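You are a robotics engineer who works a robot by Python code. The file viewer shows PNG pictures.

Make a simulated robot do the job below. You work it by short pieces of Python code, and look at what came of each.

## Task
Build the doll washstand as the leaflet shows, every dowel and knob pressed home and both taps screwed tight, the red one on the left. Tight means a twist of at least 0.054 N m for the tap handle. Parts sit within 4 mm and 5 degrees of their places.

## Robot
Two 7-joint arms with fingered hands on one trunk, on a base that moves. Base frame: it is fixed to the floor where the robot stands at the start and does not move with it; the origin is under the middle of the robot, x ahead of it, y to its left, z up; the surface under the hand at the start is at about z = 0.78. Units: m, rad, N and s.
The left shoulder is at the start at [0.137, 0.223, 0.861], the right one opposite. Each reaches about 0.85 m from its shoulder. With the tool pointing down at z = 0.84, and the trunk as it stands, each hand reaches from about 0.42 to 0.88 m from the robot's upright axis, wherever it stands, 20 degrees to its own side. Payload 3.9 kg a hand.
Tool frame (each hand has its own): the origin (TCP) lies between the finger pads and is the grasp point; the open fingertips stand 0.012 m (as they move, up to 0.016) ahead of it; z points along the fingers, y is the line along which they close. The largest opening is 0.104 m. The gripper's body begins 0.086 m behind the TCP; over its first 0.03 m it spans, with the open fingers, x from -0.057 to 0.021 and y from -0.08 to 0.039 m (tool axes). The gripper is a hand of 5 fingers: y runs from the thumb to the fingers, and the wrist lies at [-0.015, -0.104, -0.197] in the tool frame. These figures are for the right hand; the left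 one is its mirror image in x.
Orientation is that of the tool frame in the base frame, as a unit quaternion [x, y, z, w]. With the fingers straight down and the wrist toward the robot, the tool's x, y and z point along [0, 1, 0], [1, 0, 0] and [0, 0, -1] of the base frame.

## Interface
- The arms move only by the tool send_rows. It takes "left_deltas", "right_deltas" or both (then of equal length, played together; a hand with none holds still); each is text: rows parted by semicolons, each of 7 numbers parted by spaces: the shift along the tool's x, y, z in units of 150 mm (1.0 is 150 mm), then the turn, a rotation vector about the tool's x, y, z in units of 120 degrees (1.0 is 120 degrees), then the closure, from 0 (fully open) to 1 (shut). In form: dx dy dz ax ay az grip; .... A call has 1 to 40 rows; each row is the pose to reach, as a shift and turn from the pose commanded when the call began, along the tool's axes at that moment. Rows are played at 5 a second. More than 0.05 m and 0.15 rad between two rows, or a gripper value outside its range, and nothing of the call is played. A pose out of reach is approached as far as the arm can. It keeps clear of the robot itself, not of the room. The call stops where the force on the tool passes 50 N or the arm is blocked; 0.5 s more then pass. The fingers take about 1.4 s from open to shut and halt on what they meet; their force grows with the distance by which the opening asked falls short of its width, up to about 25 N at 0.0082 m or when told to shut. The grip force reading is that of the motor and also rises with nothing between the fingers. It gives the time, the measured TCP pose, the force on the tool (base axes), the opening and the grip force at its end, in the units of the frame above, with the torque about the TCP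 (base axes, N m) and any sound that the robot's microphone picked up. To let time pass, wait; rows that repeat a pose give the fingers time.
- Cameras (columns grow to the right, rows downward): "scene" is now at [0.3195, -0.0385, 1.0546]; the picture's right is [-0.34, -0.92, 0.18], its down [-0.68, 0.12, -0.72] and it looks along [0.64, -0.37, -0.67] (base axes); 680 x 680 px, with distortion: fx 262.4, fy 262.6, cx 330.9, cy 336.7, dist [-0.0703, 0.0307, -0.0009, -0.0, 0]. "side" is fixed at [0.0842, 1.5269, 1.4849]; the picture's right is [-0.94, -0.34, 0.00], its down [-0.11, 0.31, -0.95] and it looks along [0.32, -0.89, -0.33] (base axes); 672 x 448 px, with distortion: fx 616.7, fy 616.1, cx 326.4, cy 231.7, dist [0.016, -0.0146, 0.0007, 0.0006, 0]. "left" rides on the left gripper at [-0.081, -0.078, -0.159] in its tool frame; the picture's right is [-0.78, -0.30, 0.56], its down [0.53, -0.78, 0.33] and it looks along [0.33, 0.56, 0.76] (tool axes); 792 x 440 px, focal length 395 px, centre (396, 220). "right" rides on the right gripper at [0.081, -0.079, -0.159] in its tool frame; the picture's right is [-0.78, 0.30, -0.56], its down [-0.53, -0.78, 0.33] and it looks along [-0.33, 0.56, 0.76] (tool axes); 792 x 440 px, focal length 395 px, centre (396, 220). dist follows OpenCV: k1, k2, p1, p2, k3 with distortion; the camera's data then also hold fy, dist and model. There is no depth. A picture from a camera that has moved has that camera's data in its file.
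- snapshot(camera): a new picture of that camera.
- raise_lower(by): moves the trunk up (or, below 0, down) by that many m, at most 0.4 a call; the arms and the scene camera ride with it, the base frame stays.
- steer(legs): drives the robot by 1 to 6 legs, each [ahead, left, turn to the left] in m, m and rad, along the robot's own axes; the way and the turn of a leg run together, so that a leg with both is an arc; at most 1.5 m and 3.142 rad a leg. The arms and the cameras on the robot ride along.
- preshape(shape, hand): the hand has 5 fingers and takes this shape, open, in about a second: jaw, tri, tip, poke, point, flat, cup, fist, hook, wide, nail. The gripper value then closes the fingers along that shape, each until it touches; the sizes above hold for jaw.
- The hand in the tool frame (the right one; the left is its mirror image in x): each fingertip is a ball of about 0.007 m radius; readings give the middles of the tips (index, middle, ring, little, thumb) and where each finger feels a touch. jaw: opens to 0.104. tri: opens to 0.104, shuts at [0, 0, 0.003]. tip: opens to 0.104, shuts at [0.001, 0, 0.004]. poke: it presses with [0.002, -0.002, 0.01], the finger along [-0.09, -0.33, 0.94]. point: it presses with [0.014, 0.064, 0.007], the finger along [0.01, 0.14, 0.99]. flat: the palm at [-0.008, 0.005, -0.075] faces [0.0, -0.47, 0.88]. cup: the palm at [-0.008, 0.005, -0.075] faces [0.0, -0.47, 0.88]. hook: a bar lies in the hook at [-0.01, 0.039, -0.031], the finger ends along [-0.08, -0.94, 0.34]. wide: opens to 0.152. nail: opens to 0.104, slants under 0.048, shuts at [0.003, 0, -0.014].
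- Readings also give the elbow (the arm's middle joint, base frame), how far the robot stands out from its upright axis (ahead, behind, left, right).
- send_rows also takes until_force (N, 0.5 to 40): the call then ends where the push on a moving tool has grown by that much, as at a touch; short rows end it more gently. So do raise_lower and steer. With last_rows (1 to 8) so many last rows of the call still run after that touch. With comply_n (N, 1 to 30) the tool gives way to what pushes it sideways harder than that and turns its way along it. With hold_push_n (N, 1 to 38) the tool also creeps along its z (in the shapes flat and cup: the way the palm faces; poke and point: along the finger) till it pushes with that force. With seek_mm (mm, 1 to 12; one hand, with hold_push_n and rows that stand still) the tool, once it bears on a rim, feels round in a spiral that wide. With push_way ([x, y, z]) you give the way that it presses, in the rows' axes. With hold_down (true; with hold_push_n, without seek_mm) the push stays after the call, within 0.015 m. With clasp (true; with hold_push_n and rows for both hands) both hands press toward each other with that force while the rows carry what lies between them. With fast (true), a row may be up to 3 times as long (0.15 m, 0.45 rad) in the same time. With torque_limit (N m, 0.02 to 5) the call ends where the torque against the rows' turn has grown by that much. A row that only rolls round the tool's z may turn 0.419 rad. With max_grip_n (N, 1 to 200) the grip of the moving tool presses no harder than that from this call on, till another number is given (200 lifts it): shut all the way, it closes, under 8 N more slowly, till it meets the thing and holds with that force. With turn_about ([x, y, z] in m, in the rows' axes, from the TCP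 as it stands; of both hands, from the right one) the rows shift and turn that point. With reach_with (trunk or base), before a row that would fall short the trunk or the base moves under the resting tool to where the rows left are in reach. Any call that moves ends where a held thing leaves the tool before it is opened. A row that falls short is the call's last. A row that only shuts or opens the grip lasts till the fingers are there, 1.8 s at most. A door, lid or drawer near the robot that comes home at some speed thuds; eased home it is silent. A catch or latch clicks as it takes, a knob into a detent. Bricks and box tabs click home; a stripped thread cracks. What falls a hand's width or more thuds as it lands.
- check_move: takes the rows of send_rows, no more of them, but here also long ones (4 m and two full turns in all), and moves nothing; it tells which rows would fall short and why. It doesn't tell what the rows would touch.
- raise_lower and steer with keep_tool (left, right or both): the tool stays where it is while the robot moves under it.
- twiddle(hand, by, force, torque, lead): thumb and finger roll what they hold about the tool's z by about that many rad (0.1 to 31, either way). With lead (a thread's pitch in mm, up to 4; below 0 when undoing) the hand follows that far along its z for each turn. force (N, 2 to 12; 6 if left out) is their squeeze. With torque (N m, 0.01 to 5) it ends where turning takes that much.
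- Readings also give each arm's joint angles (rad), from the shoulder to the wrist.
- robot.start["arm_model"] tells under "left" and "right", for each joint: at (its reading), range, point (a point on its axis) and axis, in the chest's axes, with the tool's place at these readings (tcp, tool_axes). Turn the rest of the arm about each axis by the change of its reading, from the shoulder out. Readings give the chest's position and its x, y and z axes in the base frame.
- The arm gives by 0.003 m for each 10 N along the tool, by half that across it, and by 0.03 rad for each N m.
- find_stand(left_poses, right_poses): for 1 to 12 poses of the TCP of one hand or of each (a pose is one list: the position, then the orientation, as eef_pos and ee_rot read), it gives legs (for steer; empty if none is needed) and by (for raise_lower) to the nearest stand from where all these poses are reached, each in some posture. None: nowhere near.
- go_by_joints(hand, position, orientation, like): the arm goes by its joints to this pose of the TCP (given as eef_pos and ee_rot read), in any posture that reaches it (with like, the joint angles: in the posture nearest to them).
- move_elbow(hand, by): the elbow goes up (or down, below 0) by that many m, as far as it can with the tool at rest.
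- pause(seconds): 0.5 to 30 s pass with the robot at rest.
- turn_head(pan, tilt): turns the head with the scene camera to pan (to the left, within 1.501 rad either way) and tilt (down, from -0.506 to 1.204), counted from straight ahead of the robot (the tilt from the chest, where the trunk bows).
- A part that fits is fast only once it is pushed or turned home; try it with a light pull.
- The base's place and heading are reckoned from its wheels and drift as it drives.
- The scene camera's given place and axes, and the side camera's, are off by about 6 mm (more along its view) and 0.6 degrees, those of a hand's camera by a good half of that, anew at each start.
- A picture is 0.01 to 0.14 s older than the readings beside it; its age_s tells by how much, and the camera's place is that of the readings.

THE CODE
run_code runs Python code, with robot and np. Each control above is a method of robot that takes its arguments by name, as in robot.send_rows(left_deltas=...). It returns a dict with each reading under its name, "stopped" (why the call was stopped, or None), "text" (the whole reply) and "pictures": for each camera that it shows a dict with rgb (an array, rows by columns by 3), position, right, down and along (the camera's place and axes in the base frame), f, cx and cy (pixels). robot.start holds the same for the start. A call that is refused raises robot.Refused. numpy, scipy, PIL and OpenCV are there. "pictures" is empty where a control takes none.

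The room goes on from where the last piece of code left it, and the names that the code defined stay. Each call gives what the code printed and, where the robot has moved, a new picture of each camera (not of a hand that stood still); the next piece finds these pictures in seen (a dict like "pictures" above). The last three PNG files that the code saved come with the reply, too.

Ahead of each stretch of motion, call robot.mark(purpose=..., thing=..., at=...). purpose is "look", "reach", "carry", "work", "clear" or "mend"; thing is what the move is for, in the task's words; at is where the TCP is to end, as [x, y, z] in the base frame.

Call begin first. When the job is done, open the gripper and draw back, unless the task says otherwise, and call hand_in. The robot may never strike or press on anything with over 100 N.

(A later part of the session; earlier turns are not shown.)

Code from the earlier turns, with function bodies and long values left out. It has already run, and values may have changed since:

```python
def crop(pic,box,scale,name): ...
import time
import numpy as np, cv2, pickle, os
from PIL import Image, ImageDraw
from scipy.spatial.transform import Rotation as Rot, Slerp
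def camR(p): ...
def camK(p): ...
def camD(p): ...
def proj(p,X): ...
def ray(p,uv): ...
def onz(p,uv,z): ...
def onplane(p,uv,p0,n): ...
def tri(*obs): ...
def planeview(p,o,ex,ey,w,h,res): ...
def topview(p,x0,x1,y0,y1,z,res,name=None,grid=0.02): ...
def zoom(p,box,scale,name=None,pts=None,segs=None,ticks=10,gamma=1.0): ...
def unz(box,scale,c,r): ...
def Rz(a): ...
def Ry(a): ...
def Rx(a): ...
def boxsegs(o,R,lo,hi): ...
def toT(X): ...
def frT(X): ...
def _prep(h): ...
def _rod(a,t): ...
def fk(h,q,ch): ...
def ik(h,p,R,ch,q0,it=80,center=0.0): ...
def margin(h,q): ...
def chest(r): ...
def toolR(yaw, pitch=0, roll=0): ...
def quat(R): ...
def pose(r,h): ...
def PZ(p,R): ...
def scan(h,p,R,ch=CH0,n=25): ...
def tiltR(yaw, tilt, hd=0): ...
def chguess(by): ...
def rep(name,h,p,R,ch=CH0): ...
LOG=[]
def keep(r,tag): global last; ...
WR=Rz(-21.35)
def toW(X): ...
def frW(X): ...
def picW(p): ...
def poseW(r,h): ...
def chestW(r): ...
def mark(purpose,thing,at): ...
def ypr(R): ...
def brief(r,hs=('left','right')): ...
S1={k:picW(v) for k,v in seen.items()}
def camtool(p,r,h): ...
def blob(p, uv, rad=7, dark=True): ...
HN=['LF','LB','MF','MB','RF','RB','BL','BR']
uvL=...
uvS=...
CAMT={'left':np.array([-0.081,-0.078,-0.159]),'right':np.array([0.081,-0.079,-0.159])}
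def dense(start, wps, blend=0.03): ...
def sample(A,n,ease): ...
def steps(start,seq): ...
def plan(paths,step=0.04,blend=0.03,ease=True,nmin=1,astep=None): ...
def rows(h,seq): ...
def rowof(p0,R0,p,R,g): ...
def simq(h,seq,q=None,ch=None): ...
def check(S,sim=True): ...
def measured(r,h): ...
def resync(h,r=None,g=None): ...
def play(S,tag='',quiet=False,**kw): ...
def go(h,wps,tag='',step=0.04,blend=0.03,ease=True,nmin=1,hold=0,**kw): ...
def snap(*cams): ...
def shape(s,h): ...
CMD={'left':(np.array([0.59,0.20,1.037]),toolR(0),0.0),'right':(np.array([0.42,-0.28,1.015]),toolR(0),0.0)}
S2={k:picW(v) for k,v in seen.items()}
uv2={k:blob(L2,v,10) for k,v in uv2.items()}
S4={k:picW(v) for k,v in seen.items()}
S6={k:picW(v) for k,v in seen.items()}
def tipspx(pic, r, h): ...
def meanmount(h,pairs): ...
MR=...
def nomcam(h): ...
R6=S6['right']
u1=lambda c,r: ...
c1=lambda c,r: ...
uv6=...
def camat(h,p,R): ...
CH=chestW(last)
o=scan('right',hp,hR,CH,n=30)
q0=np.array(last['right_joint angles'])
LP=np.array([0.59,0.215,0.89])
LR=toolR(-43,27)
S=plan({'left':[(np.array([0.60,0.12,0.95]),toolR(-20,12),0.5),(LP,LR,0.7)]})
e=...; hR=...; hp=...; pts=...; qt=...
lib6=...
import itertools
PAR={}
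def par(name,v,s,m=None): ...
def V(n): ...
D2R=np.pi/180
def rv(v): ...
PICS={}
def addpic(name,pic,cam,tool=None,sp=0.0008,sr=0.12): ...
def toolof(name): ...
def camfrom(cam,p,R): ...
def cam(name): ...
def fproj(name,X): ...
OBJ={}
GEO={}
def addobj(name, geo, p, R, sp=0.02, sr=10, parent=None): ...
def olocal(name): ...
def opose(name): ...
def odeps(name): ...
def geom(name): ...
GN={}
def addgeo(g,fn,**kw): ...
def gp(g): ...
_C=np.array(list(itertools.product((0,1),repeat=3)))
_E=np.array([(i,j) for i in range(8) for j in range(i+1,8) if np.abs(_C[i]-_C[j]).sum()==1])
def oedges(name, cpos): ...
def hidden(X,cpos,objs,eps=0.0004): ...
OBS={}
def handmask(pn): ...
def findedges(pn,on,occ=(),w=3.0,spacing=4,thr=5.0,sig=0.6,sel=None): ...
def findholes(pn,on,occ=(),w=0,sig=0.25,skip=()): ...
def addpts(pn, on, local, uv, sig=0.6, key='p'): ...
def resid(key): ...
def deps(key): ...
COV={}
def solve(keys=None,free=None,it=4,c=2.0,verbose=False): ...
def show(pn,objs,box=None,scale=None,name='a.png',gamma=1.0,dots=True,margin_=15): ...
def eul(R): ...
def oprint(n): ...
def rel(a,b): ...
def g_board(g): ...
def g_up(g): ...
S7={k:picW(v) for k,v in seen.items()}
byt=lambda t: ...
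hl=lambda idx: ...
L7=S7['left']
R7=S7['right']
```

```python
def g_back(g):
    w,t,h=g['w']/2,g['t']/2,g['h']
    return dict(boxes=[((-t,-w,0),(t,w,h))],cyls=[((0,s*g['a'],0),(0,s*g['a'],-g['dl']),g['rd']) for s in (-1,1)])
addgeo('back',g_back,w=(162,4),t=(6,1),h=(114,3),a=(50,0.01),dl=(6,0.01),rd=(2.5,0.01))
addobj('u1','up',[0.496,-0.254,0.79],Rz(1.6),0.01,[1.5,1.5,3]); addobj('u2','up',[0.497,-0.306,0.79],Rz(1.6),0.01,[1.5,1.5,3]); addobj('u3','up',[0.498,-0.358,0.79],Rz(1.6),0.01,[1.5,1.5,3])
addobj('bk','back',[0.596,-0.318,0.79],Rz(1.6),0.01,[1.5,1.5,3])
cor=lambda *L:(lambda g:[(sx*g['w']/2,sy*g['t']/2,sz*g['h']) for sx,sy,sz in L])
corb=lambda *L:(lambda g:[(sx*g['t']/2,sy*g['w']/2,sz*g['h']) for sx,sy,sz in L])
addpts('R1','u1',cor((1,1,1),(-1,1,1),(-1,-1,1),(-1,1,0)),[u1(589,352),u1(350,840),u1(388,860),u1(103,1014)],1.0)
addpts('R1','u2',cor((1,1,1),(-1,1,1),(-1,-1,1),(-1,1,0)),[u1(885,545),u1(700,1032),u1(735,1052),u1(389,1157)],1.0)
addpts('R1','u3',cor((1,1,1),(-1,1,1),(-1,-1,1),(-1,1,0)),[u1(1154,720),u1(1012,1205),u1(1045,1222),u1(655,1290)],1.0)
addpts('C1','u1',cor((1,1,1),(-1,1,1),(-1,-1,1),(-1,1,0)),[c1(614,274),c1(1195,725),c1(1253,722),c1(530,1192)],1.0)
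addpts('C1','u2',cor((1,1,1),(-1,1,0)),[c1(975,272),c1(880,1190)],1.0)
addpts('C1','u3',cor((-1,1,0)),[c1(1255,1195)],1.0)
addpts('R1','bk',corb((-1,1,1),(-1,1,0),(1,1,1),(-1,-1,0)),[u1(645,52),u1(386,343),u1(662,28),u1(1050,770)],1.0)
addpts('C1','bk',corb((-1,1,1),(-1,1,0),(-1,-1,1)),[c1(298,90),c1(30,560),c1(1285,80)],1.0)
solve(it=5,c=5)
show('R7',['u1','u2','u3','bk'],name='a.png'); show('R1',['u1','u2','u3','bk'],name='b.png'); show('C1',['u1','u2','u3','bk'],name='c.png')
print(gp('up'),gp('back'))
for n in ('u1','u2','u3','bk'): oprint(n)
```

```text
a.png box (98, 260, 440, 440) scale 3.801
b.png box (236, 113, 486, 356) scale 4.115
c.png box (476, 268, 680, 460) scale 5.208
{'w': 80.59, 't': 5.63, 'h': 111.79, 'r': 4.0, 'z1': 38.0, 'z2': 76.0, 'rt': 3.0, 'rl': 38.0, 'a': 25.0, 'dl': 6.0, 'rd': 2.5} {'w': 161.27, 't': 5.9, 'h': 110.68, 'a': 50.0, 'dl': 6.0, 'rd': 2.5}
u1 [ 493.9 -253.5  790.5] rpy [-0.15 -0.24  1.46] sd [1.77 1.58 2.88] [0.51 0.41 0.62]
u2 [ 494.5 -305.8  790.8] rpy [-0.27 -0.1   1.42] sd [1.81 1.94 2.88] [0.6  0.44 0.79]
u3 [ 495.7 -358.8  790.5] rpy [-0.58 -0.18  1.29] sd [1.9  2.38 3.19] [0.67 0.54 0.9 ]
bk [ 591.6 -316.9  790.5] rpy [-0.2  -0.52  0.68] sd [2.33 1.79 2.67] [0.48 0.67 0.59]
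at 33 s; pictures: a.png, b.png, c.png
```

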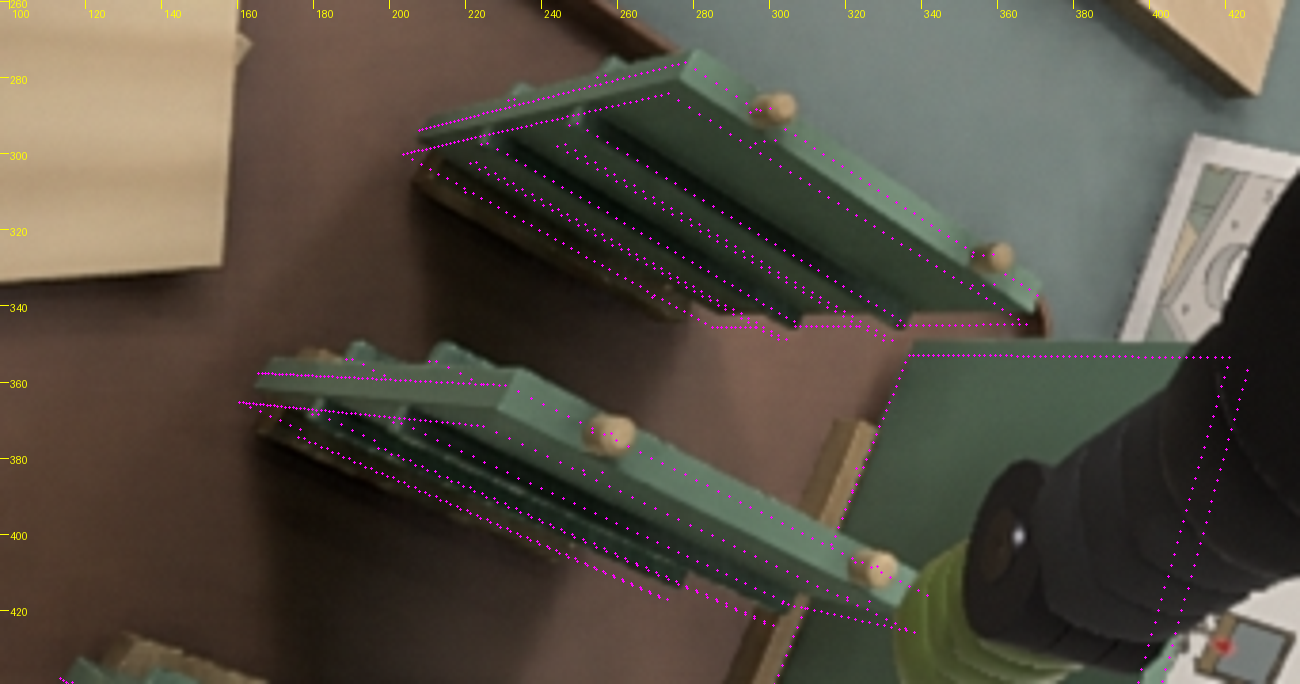

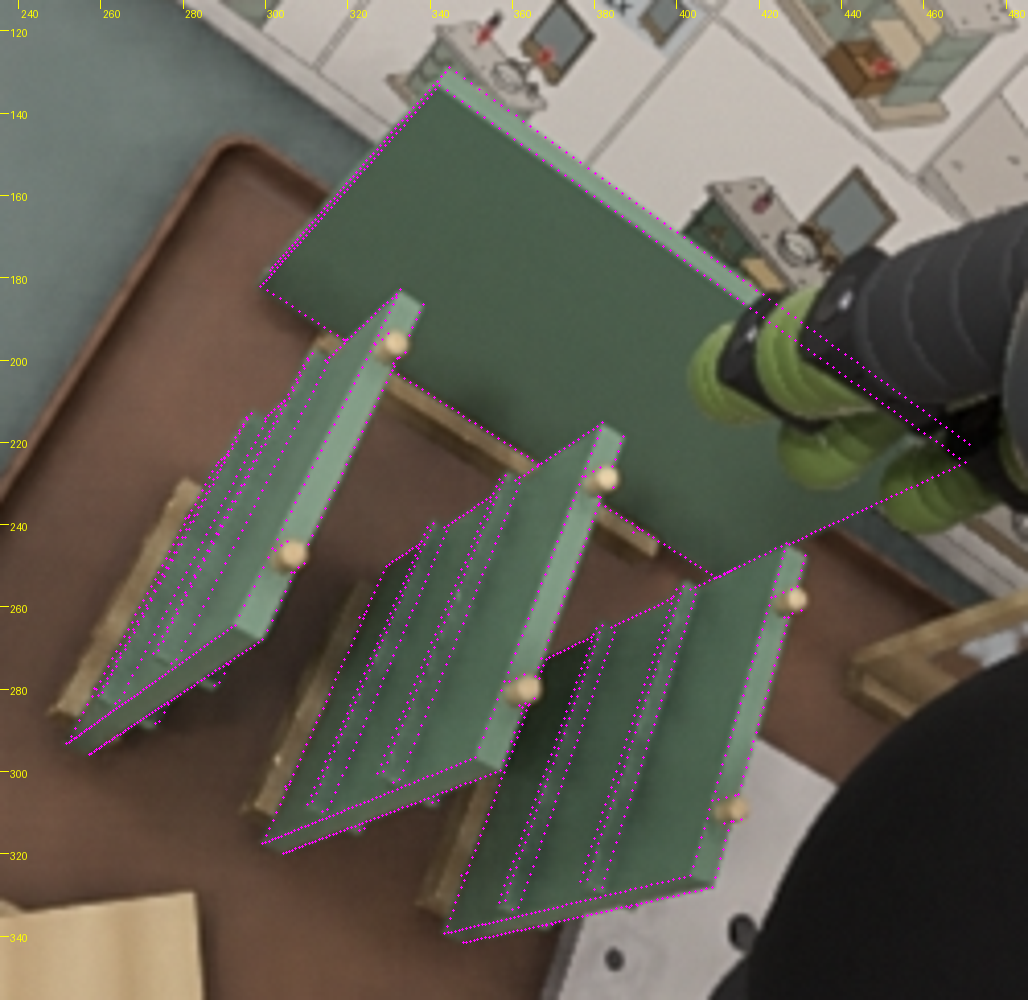

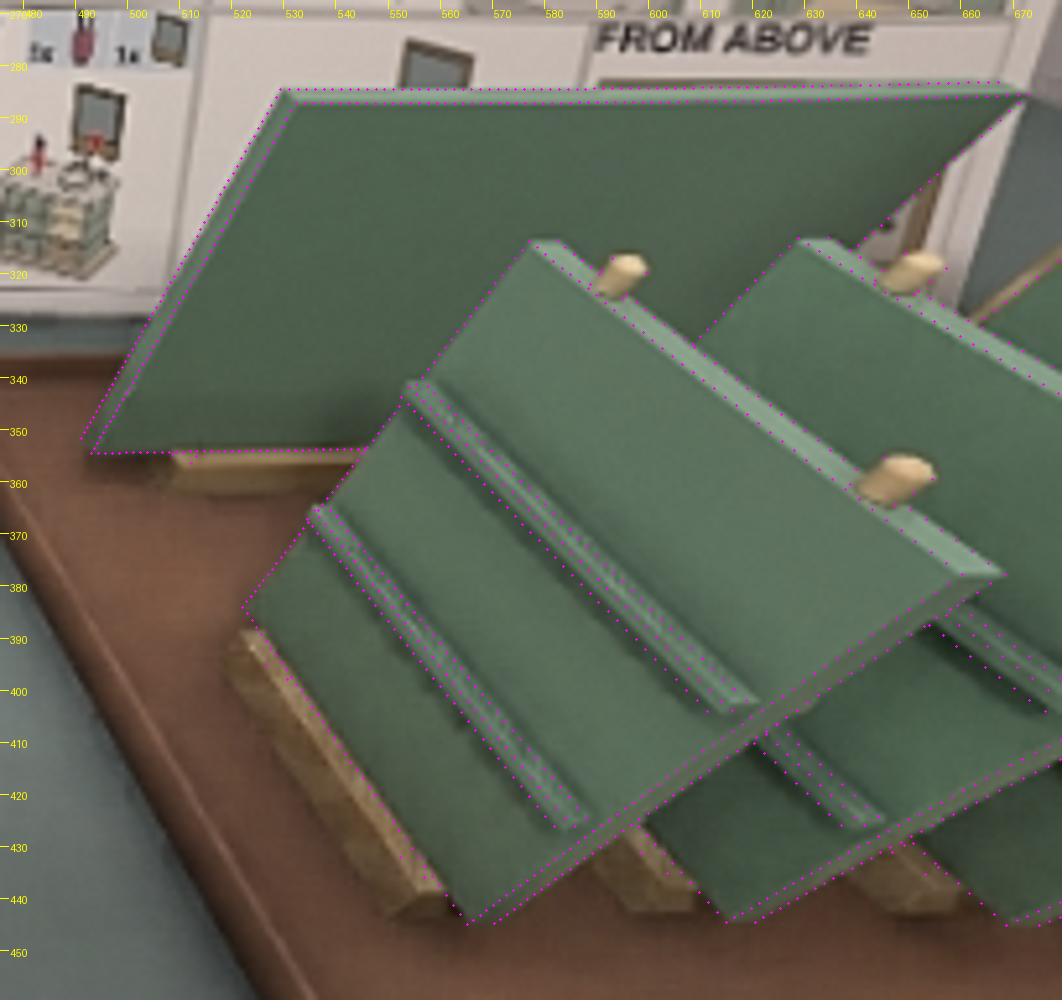

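```python
z7=lambda c,r: unz((98,260),3.801,c,r)
addpts('R7','u1',cor((-1,1,1),(-1,-1,1),(1,-1,1)),[z7(697,48),z7(681,80),z7(1033,312)],1.0)
addpts('R7','u2',cor((-1,1,1),(-1,-1,1),(-1,1,0),(-1,-1,0)),[z7(524,368),z7(497,409),z7(272,358),z7(254,386)],1.0)
addpts('R7','bk',corb((-1,1,0)),[z7(915,340)],1.0)
solve(it=4,c=5)
TRAY=['u1','u2','u3','bk']
def refit(pairs,occ=(),ws=(2.5,1.5,1.5),free=None,keys=None,holes=True,verbose=False,it=2,**kw):
    for w in ws:
        for pn,on in pairs:
            oc=occ[pn] if isinstance(occ,dict) else occ
            findedges(pn,on,oc,w=w,**kw)
            if holes and geom(on).get('holes'): findholes(pn,on,oc,w=0 if w<3 else w-2)
        ks=keys if keys is not None else [k for k in OBS if (k[0],k[1]) in set(pairs)]
        solve(None if ks=='all' else ks,free,it=it,verbose=verbose and w==ws[-1])
t0=time.time()
pairs=[(pn,on) for pn in ('R1','C1','R6','R7') for on in TRAY]+[('L6','board'),('L7','board'),('R7','board'),('R6','board'),('L1','board0'),('L2','board0'),('L4','board0'),('C1','board0'),('C6','board'),('C7','board')]
for k in [k for k in OBS if k[2]=='p' and k[1].startswith('board')]: OBS[k]['sig']=1.0
refit(pairs,occ=TRAY,keys='all',verbose=False)
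print(time.time()-t0)
for k in OBS:
    if k[2]!='p':
        r=resid(k)*OBS[k]['sig']
        if len(r): print(k,len(r),'med %.2f >1:%d'%(np.median(np.abs(r)),(np.abs(r)>1).sum()))
for n in ('left','right','scene'): print(n,V('mount:'+n)[:3]*1000,V('mount:'+n)[3:]/D2R,COV['mount:'+n][:3]*1000)
print(gp('up'),gp('back'),gp('board'))
for n in TRAY+['board']: oprint(n)
show('R7',TRAY,name='a.png'); show('L7',['board'],name='b.png')
```

```text
6.946452617645264
('R1', 'u1', 'e') 90 med 0.14 >1:5
('R1', 'u2', 'e') 126 med 0.14 >1:3
('R1', 'u3', 'e') 130 med 0.14 >1:2
('R1', 'bk', 'e') 76 med 0.08 >1:1
('C1', 'u1', 'e') 267 med 0.17 >1:6
('C1', 'u2', 'e') 111 med 0.19 >1:5
('C1', 'u3', 'e') 10 med 0.17 >1:2
('C1', 'bk', 'e') 128 med 0.12 >1:5
('R6', 'u1', 'e') 108 med 0.17 >1:2
('R6', 'u2', 'e') 92 med 0.14 >1:6
('R6', 'u3', 'e') 100 med 0.12 >1:4
('R6', 'bk', 'e') 99 med 0.09 >1:3
('R7', 'u1', 'e') 174 med 0.16 >1:3
('R7', 'u2', 'e') 101 med 0.20 >1:3
('R7', 'bk', 'e') 38 med 0.11 >1:1
('L6', 'board', 'e') 54 med 0.04 >1:1
('L6', 'board', 'h') 16 med 0.02 >1:0
('L7', 'board', 'e') 228 med 0.07 >1:1
('L7', 'board', 'h') 16 med 0.05 >1:0
('R7', 'board', 'e') 109 med 0.10 >1:3
('R7', 'board', 'h') 8 med 0.04 >1:0
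('R6', 'board', 'e') 59 med 0.06 >1:0
('R6', 'board', 'h') 14 med 0.07 >1:0
('L1', 'board0', 'e') 188 med 0.05 >1:1
('L1', 'board0', 'h') 16 med 0.02 >1:0
('L2', 'board0', 'e') 39 med 0.04 >1:0
('L2', 'board0', 'h') 12 med 0.03 >1:0
('L4', 'board0', 'e') 110 med 0.03 >1:0
('L4', 'board0', 'h') 8 med 0.06 >1:0
('C1', 'board0', 'e') 94 med 0.10 >1:1
('C1', 'board0', 'h') 14 med 0.10 >1:0
('C6', 'board', 'e') 79 med 0.14 >1:3
('C6', 'board', 'h') 16 med 0.04 >1:0
('C7', 'board', 'e') 79 med 0.16 >1:7
('C7', 'board', 'h') 12 med 0.07 >1:0
('R7', 'u3', 'e') 1 med 0.05 >1:0
left [-1.9792  1.5216 -0.5392] [-0.1809  0.0138  0.2114] [0.889  0.8159 0.9137]
right [ 3.4893 -0.0431 -1.0491] [0.0017 0.2854 0.072 ] [0.8318 0.8062 1.2277]
scene [1.9284 1.0285 6.3001] [-0.1866  0.4438 -0.2005] [1.3901 1.2746 1.3084]
{'w': 79.71, 't': 5.9, 'h': 109.41, 'r': 4.06, 'z1': 37.61, 'z2': 75.35, 'rt': 2.92, 'rl': 38.58, 'a': 25.06, 'dl': 6.0, 'rd': 2.23} {'w': 161.02, 't': 6.37, 'h': 108.84, 'a': 50.0, 'dl': 6.0, 'rd': 2.5} {'a': 25.03, 's': 78.0, 'xb': 44.06, 'yb': 49.99, 'df': 56.12, 'db': 56.18, 'w': 200.28, 't': 12.91}
u1 [ 491.8 -251.8  794.7] rpy [-0.01  0.01  1.24] sd [0.7  0.69 0.95] [0.09 0.1  0.13]
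u2 [ 492.7 -303.6  794.7] rpy [0.   0.02 1.12] sd [0.74 0.74 0.97] [0.09 0.11 0.13]
u3 [ 493.7 -355.5  794.7] rpy [0.02 0.03 1.  ] sd [0.81 0.83 1.06] [0.12 0.17 0.19]
bk [ 588.4 -315.2  794.6] rpy [-0.15 -0.09  1.17] sd [0.83 0.78 0.98] [0.15 0.19 0.17]
board [611.7  -9.7 793.1] rpy [ 0.   -0.    2.45] sd [0.69 0.72 0.69] [0.03 0.03 0.11]
a.png box (103, 256, 442, 440) scale 3.835
b.png box (491, 23, 745, 259) scale 4.237
at 33 s; pictures: a.png, b.png
```

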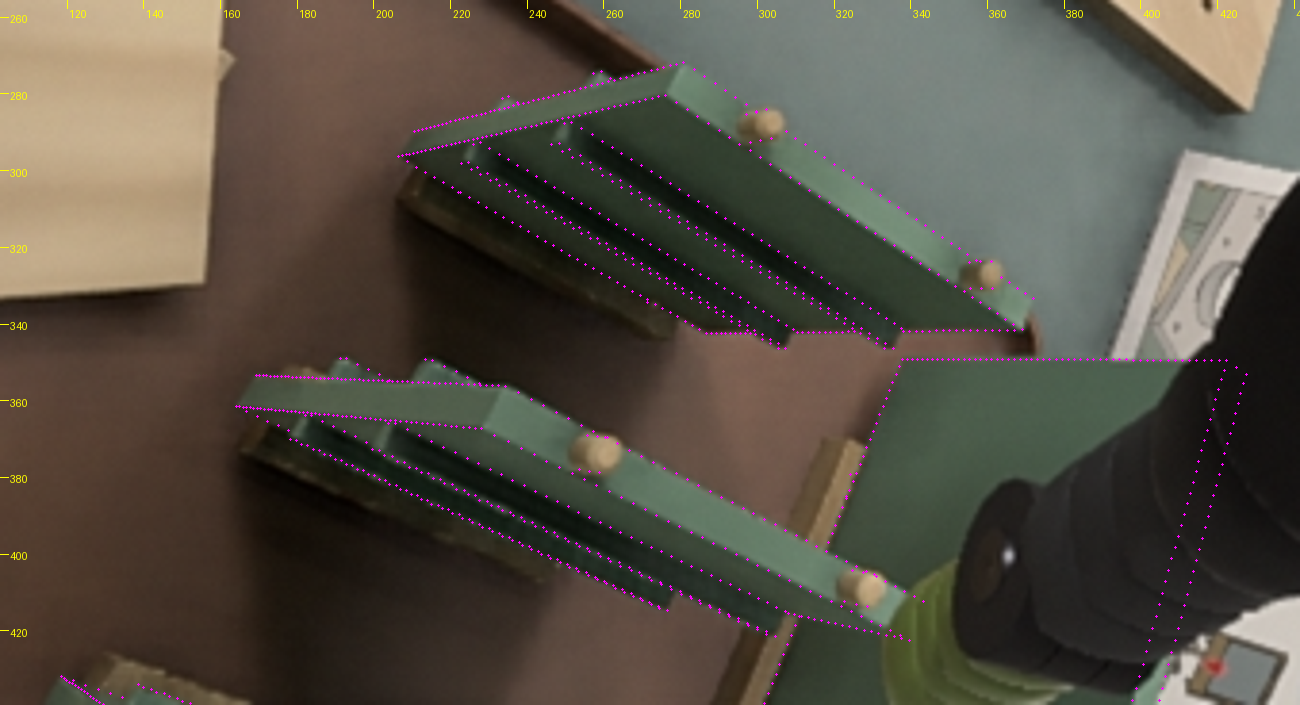

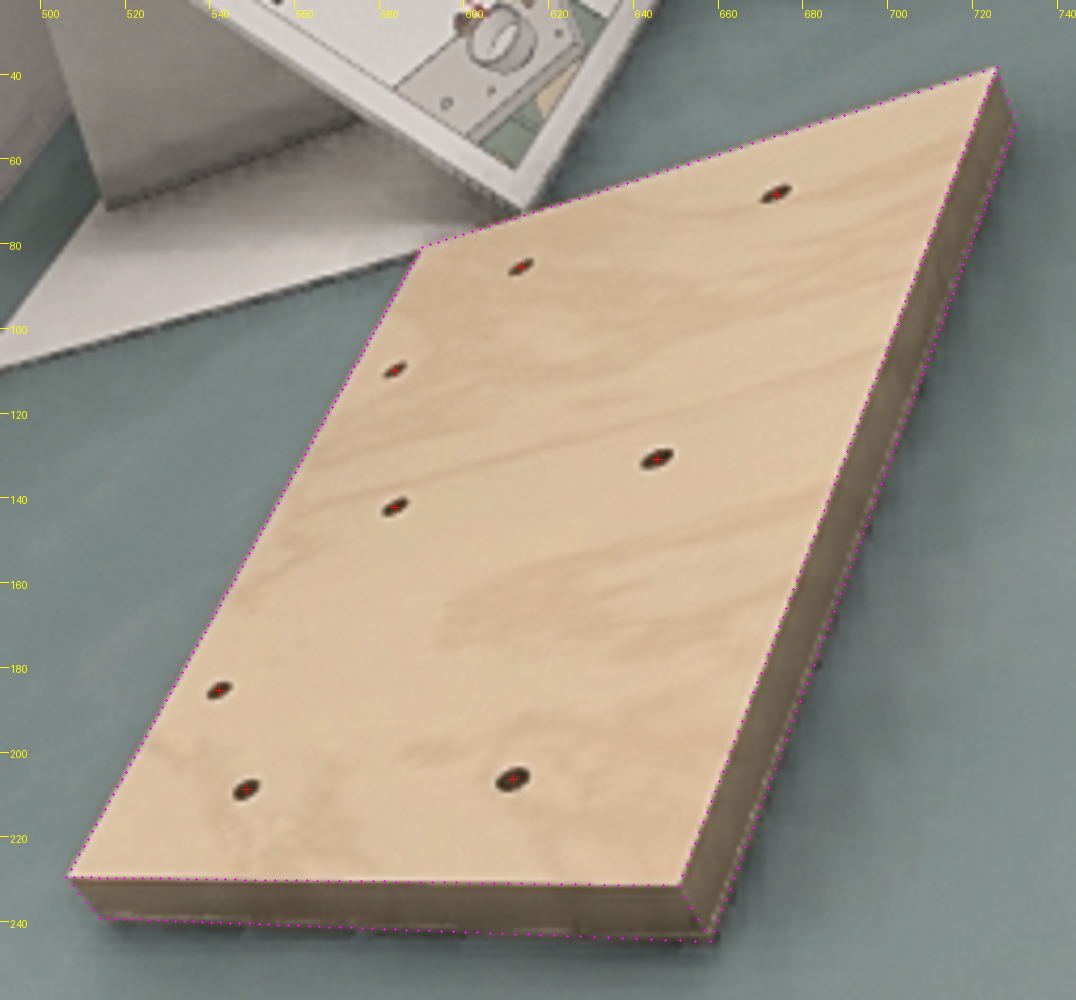

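```python
def fixgeo(g,**kw):
    for k,v in kw.items():
        i=GN[g].index(k); P_=PAR['geo:'+g]; P_['v'][i]=P_['m'][i]=v/1000; P_['s'][i]=1e-7
fixgeo('board',a=25,s=78,xb=44,yb=50); fixgeo('up',w=80,t=6,a=25); fixgeo('back',t=6)
solve(it=2)
print(gp('up'),gp('back'),gp('board'))
for n in TRAY+['board']: oprint(n)
def yawof(R): return np.degrees(np.arctan2(R[1,0],R[0,0]))
pb,RB=opose('board'); yb=yawof(RB)
for tl in (12,18):
  for y in (-0.078,0,0.078):
    Rp=tiltR(90+yb,tl,yb); pp=pb+RB@np.array([0,y,0.093])
    S=plan({'right':[(pp+[0,0,0.04],Rp,None),(pp,Rp,None)]}); print(tl,y,end=' '); check(S)
```

```text
{'w': 80.0, 't': 6.0, 'h': 109.62, 'r': 4.01, 'z1': 37.68, 'z2': 75.5, 'rt': 2.96, 'rl': 38.68, 'a': 25.0, 'dl': 6.0, 'rd': 2.24} {'w': 161.47, 't': 6.0, 'h': 109.35, 'a': 50.0, 'dl': 6.0, 'rd': 2.5} {'a': 25.0, 's': 78.0, 'xb': 44.0, 'yb': 50.0, 'df': 56.11, 'db': 56.15, 'w': 200.28, 't': 12.92}
u1 [ 491.9 -251.8  794.2] rpy [-0.03  0.01  1.19] sd [0.69 0.66 0.87] [0.08 0.1  0.12]
u2 [ 492.8 -303.8  794.2] rpy [-0.02  0.02  1.07] sd [0.73 0.67 0.9 ] [0.09 0.11 0.13]
u3 [ 493.8 -355.9  794.2] rpy [-0.02  0.05  0.92] sd [0.81 0.73 1.  ] [0.12 0.17 0.18]
bk [ 588.5 -315.5  793.9] rpy [-0.19 -0.11  1.08] sd [0.8  0.7  0.93] [0.15 0.19 0.17]
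board [611.8  -9.8 793.1] rpy [ 0.   -0.01  2.42] sd [0.65 0.68 0.69] [0.03 0.03 0.11]
12 -0.078 right 9 rows; sim err 0.0001 margin 0.63 elbow zmin 1.04 q end [ 1.66  0.51 -1.36  1.21  1.88 -1.18 -1.06] elb [ 0.35 -0.37  1.04]
every row is in reach
12 0 right 11 rows; sim err 0.0001 margin 0.63 elbow zmin 1.05 q end [ 1.67  0.35 -1.39  1.17  1.83 -1.12 -0.94] elb [ 0.37 -0.32  1.05]
every row is in reach
12 0.078 right 12 rows; sim err 0.0001 margin 0.56 elbow zmin 1.05 q end [ 1.69  0.16 -1.42  1.05  1.79 -1.08 -0.87] elb [ 0.38 -0.26  1.05]
every row is in reach
18 -0.078 right 9 rows; sim err 0.0001 margin 0.64 elbow zmin 1.04 q end [ 1.64  0.57 -1.36  1.33  1.81 -1.08 -1.03] elb [ 0.34 -0.38  1.04]
every row is in reach
18 0 right 11 rows; sim err 0.0001 margin 0.64 elbow zmin 1.04 q end [ 1.66  0.4  -1.4   1.29  1.74 -1.03 -0.9 ] elb [ 0.36 -0.33  1.04]
every row is in reach
18 0.078 right 12 rows; sim err 0.0001 margin 0.61 elbow zmin 1.05 q end [ 1.69  0.21 -1.43  1.18  1.69 -0.99 -0.81] elb [ 0.38 -0.27  1.05]
every row is in reach
at 33 s; pictures: scene, side
```

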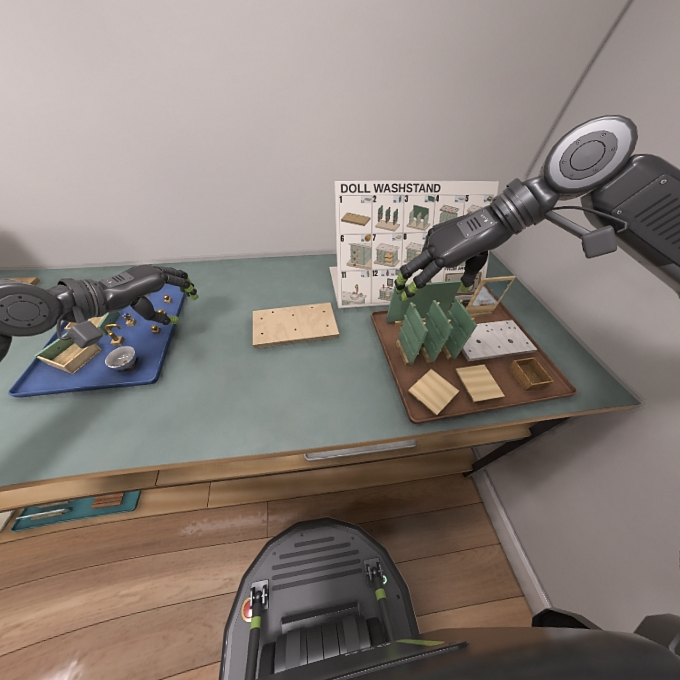

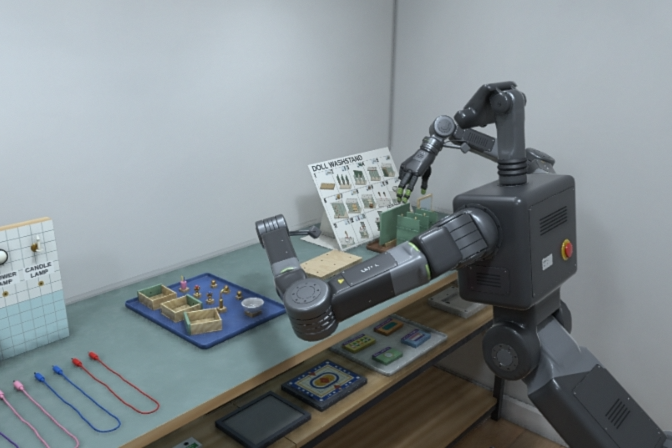

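```python
def up_grip(n):
    p,R=opose(n); y=yawof(R); return p+R@np.array([-0.001,0,0.0935]),tiltR(90+y,12,y)
gp1,gR1=up_grip('u1')
mark('reach','first upright',gp1)
r=go('right',[(gp1+[-0.002,0,0.045],gR1,0.66),(gp1,gR1,0.70)],'u1_down',step=0.022,blend=0.012)
print(r['right_fingertips'])
r=go('right',[(None,None,1.0)],'u1_grip',step=1,max_grip_n=25)
print(r['right_fingertips'])
```

```text
t=35.6 stopped=None
  right [ 0.4918 -0.2516  0.8865] yaw 91.06 z [ 0.203  -0.0003 -0.9792] F [ 0.1 -0.3  0.1] M [-0.01 -0.06  0.01] open 0.0317 gf 0.0 
     q [1.571, 1.131, -1.283, 1.758, 1.976, -1.22, -1.089] elb [ 0.213 -0.514  1.038]
  | right joints allow a turn about the tool's z of: [3.316, -2.443]
  meas-cmd right [ 0.9  0.1 -1.2] [-0.24  0.29 -0.14]
[[0.0094, 0.0222, 0.0043], [-0.0084, 0.0235, 0.0039], [-0.025, -0.0068, -0.0551], [-0.0361, -0.0072, -0.0622], [-0.0006, -0.0235, 0.0028]]
t=37.3 stopped=None
  right [ 0.4905 -0.2522  0.8889] yaw 91.07 z [ 0.2026  0.0016 -0.9793] F [0.3 0.4 1.7] M [ 0.06  0.02 -0.1 ] open 0.0009 gf 24.7 
     q [1.571, 1.129, -1.281, 1.758, 1.977, -1.22, -1.087] elb [ 0.213 -0.514  1.038]
  | left_mean force: [0.15, -0.06, 0.22]
  | right_mean force: [0.12, 0.03, 0.17]
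  | right_touch: [[0.0113, 0.0001, 0.0055], [-0.0085, 0.0001, 0.0031], -, -, [0.0012, -0.0063, 0.0016]]
  | right joints allow a turn about the tool's z of: [3.316, -2.443]
  meas-cmd right [-0.4 -0.5  1.2] [-0.13  0.31 -0.13]
[[0.0108, 0.0041, 0.0051], [-0.0076, 0.005, 0.0033], [-0.0251, -0.007, -0.0579], [-0.0359, -0.0081, -0.0626], [0.0012, -0.011, 0.0029]]
at 37 s; pictures: scene, right, side
```

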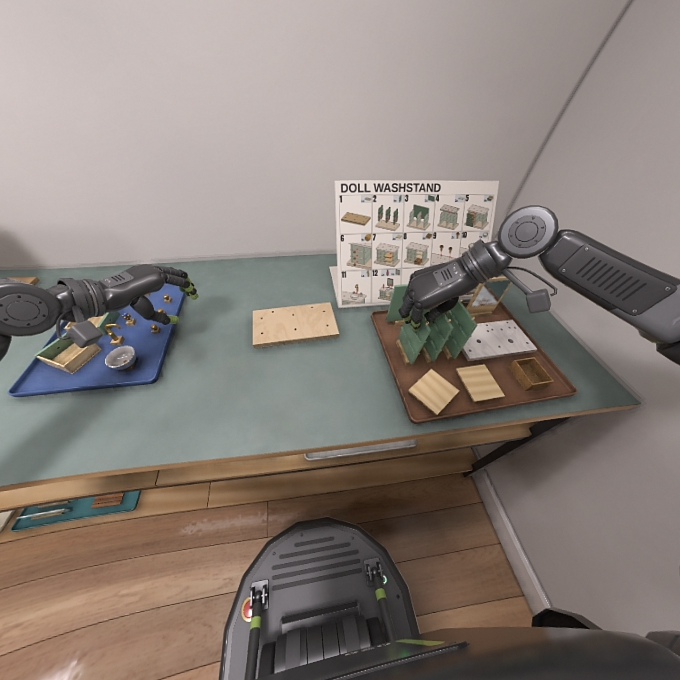

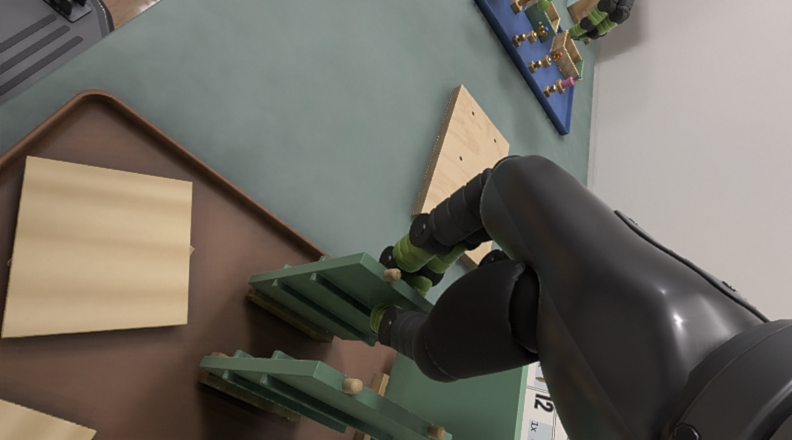

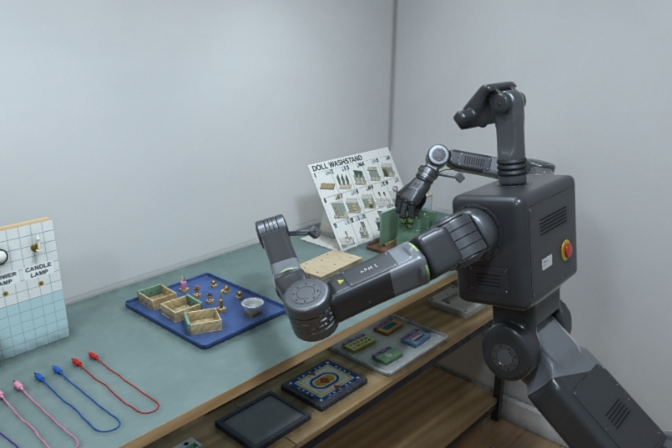

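```python
NP=[10]
def take(*cams,free=True):
    out=[]
    for c in cams:
        pic=snap(c)[c]; NP[0]+=1; n={'left':'L','right':'R','scene':'C'}[c]+str(NP[0])
        tl=[]
        if c in MR:
            tl=[poseW(last,c)] if c+'_eef_pos' in last else []
            if free and np.linalg.norm(last[c+'_contact_force'])<3: tl.append(CMD[c][:2])
        addpic(n,pic,c,tl); out.append(n)
    return out if len(out)>1 else out[0]
def onlyfree(*pre): return lambda n:any(n==p or (p.endswith(':') and n.startswith(p)) for p in pre)
pn=take('right')
addobj('u1g','up',*opose('u1'),0.004,3)
refit([(pn,'u2'),(pn,'bk'),(pn,'board')],occ=['u1g','u2','bk'],ws=(4,2,1.5),free=['pic:'+pn],verbose=True)
refit([(pn,'u1g')],occ=['u1g','u2','bk'],ws=(6,4,2,1.5),free=['obj:u1g'],verbose=True)
oprint('u1');oprint('u1g'); print(V('pic:'+pn)[:3]*1000,V('pic:'+pn)[3:]/D2R, toolof(pn)[0],CMD['right'][0])
def intool(on,pn):
    p,R=opose(on); tp,tR=toolof(pn); return tR.T@(p-tp),tR.T@R
p_,R_=intool('u1g',pn); print(p_+R_@[0,0,0.09],R_[:,1])
show(pn,['u1g','u2','bk'],box=(190,230,470,440))
```

```text
('R11', 'u2', 'e') 147 med 0.36 px, >1px: 9
('R11', 'bk', 'e') 59 med 0.14 px, >1px: 0
('R11', 'board', 'e') 96 med 0.09 px, >1px: 2
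('R11', 'board', 'h') 6 med 0.03 px, >1px: 0
('R11', 'u1g', 'e') 109 med 0.35 px, >1px: 12
u1 [ 491.9 -251.8  794.2] rpy [-0.03  0.01  1.19] sd [0.69 0.66 0.87] [0.08 0.1  0.12]
u1g [ 494.3 -251.4  793.3] rpy [-0.62 -0.74  1.58] sd [0.46 0.35 1.07] [0.15 0.16 0.16]
[ 0.1732 -0.62   -0.595 ] [ 0.0758  0.0853 -0.0092] [ 0.4902 -0.2523  0.8878] [ 0.4909 -0.2518  0.8877]
[-0.002   0.0018  0.0051] [0.0103 0.9999 0.0084]
a.png box (190, 230, 470, 440) scale 4.643
at 37 s; pictures: a.png
```

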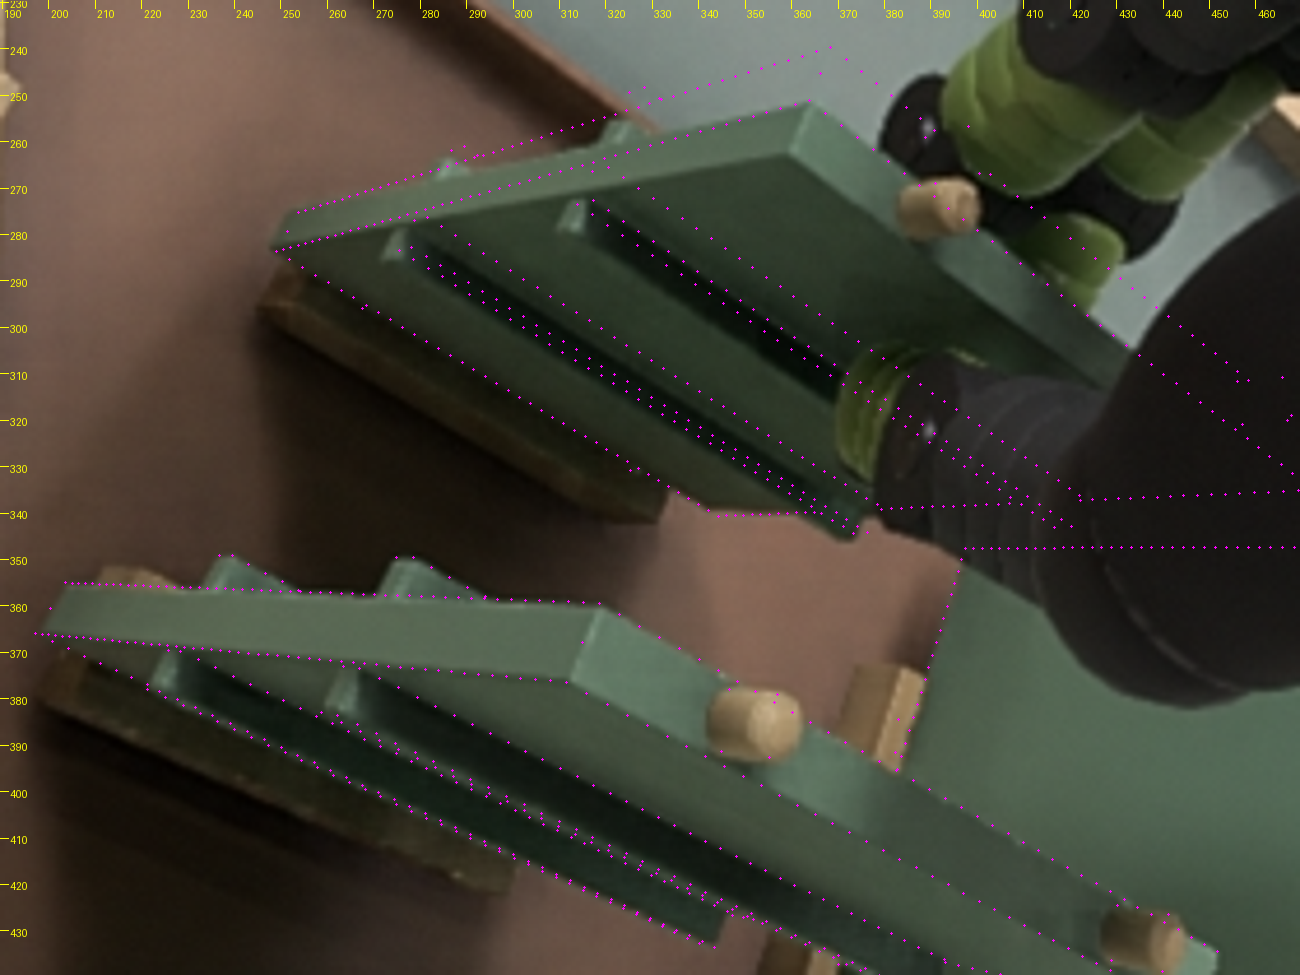

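```python
p,R=opose('u1'); addobj('u1g','up',p,R@Rx(2.0),0.004,3)
refit([(pn,'u1g')],occ=['u1g','u2','bk'],ws=(4,2,1.5),free=['obj:u1g'],verbose=True)
oprint('u1g'); p_,R_=intool('u1g',pn); print(p_+R_@[0,0,0.09],R_[:,1])
def toolfor(pw,Rw,inh):
    # tool pose that puts the held part (inh = its pose in the tool) at (pw,Rw)
    R=Rw@inh[1].T; return pw-R@inh[0],R
INH=(p_,R_)
pb,RB=opose('board')
tp,tR=toolfor(pb+RB@np.array([0,-0.078,0.018]),RB,INH); print(tp,ypr(tR))
tR=tiltR(90+yb,12,yb); tp=pb+RB@np.array([-0.001,-0.075,0.0935+0.02])
mark('carry','first upright',tp)
r=go('right',[(gp1+[0,0.003,0.004],None,None),(gp1+[0,0.003,0.016],None,None)],'u1_lift',step=0.008,blend=0.003,ease=False)
if r['stopped'] is None and abs(r['right_contact_force'][2])<3:
    r=go('right',[(gp1+[0.005,0.012,0.035],None,None),(gp1+[0.03,0.08,0.04],None,None),(tp+[0,0,0.012],tR,None),(tp,tR,None)],'u1_carry',step=0.03,blend=0.015)
```

```text
('R11', 'u1g', 'e') 164 med 0.30 px, >1px: 6
u1g [ 493.2 -251.3  792.3] rpy [2.17 0.05 1.87] sd [0.31 0.24 0.73] [0.1  0.12 0.12]
[-0.0019 -0.0025  0.0061] [ 0.0056  0.9992 -0.0403]
[ 0.6119 -0.0851  0.9066] (np.float64(91.639686901138), array([ 0.2055, -0.0315, -0.9782]))
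t=38.4 stopped=None
  right [ 0.4912 -0.2482  0.9044] yaw 91.07 z [ 0.2026  0.0016 -0.9793] F [ 0.8 -0.   0.3] M [0.01 0.03 0.01] open 0.0001 gf 25.1 
     q [1.611, 1.119, -1.292, 1.754, 1.99, -1.239, -1.066] elb [ 0.213 -0.514  1.046]
  | right_touch: [[0.0089, 0.0004, 0.0043], [-0.0132, -0.0008, 0.0016], -, -, [0.0008, -0.0062, 0.0032]]
  | right joints allow a turn about the tool's z of: [3.316, -2.443]
  meas-cmd right [0.3 0.6 0.7] [-0.13  0.31 -0.13]
t=41.6 stopped=None
  right [ 0.6141 -0.0847  0.9059] yaw 92.24 z [ 0.212   0.0057 -0.9773] F [-0.5 -0.1 -0.3] M [ 0.04  0.01 -0.03] open 0.0001 gf 24.8 
     q [1.682, 0.511, -1.344, 1.229, 1.869, -1.206, -1.016] elb [ 0.346 -0.368  1.049]
  | right_touch: [[0.0072, -0.002, 0.0027], [-0.0075, 0.0042, 0.003], -, -, [-0.0012, -0.0048, 0.0018]]
  | right joints allow a turn about the tool's z of: [4.014, -1.047]
  meas-cmd right [ 0.2  0.  -0.7] [-0.14 -0.25 -0.19]
at 42 s; pictures: scene, right, side
```

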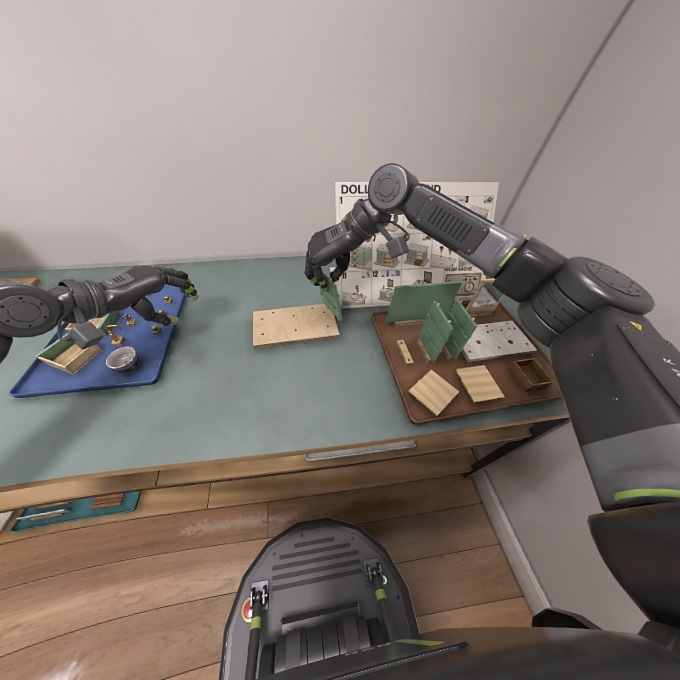

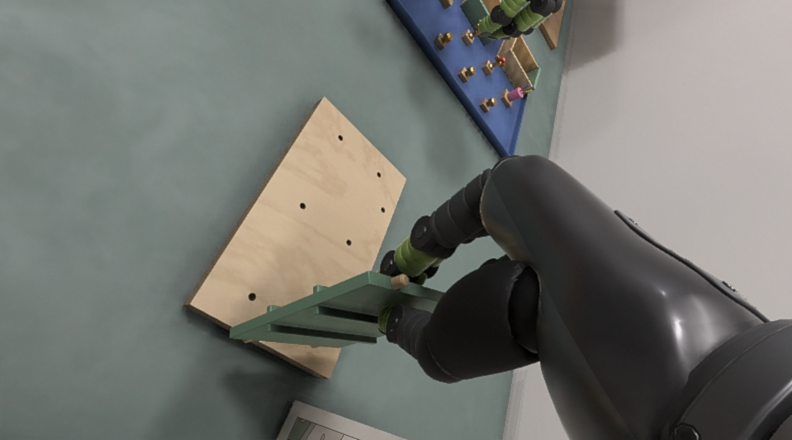

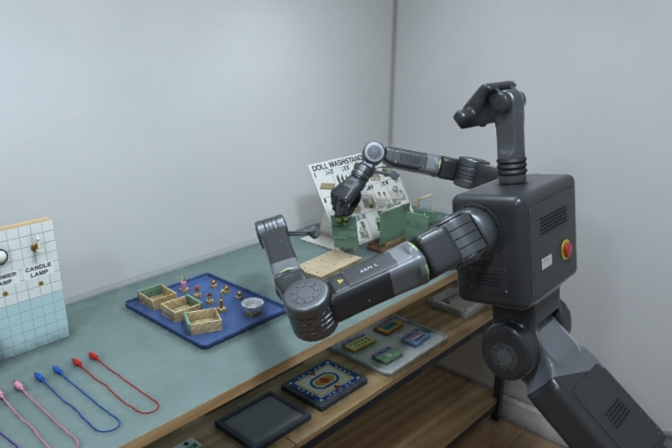

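```python
pr,pl=take('right','left')
refit([(pr,'board'),(pl,'board')],occ=[],ws=(4,2,1.5),free=['pic:'+pr,'pic:'+pl],verbose=True)
zoom(cam(pr),(200,230,460,400),5,'a.png'); zoom(cam(pl),(480,0,792,260),4,'b.png',ticks=20)
print(last['right_fingertips'])
```

```text
('R12', 'board', 'e') 184 med 0.07 px, >1px: 3
('R12', 'board', 'h') 12 med 0.05 px, >1px: 0
('L13', 'board', 'e') 228 med 0.08 px, >1px: 2
('L13', 'board', 'h') 14 med 0.06 px, >1px: 0
[[0.0086, 0.0022, 0.0037], [-0.0061, 0.0079, 0.0044], [-0.0245, -0.0041, -0.0643], [-0.0363, -0.0049, -0.0711], [-0.0026, -0.0086, 0.002]]
at 42 s; pictures: a.png, b.png
```

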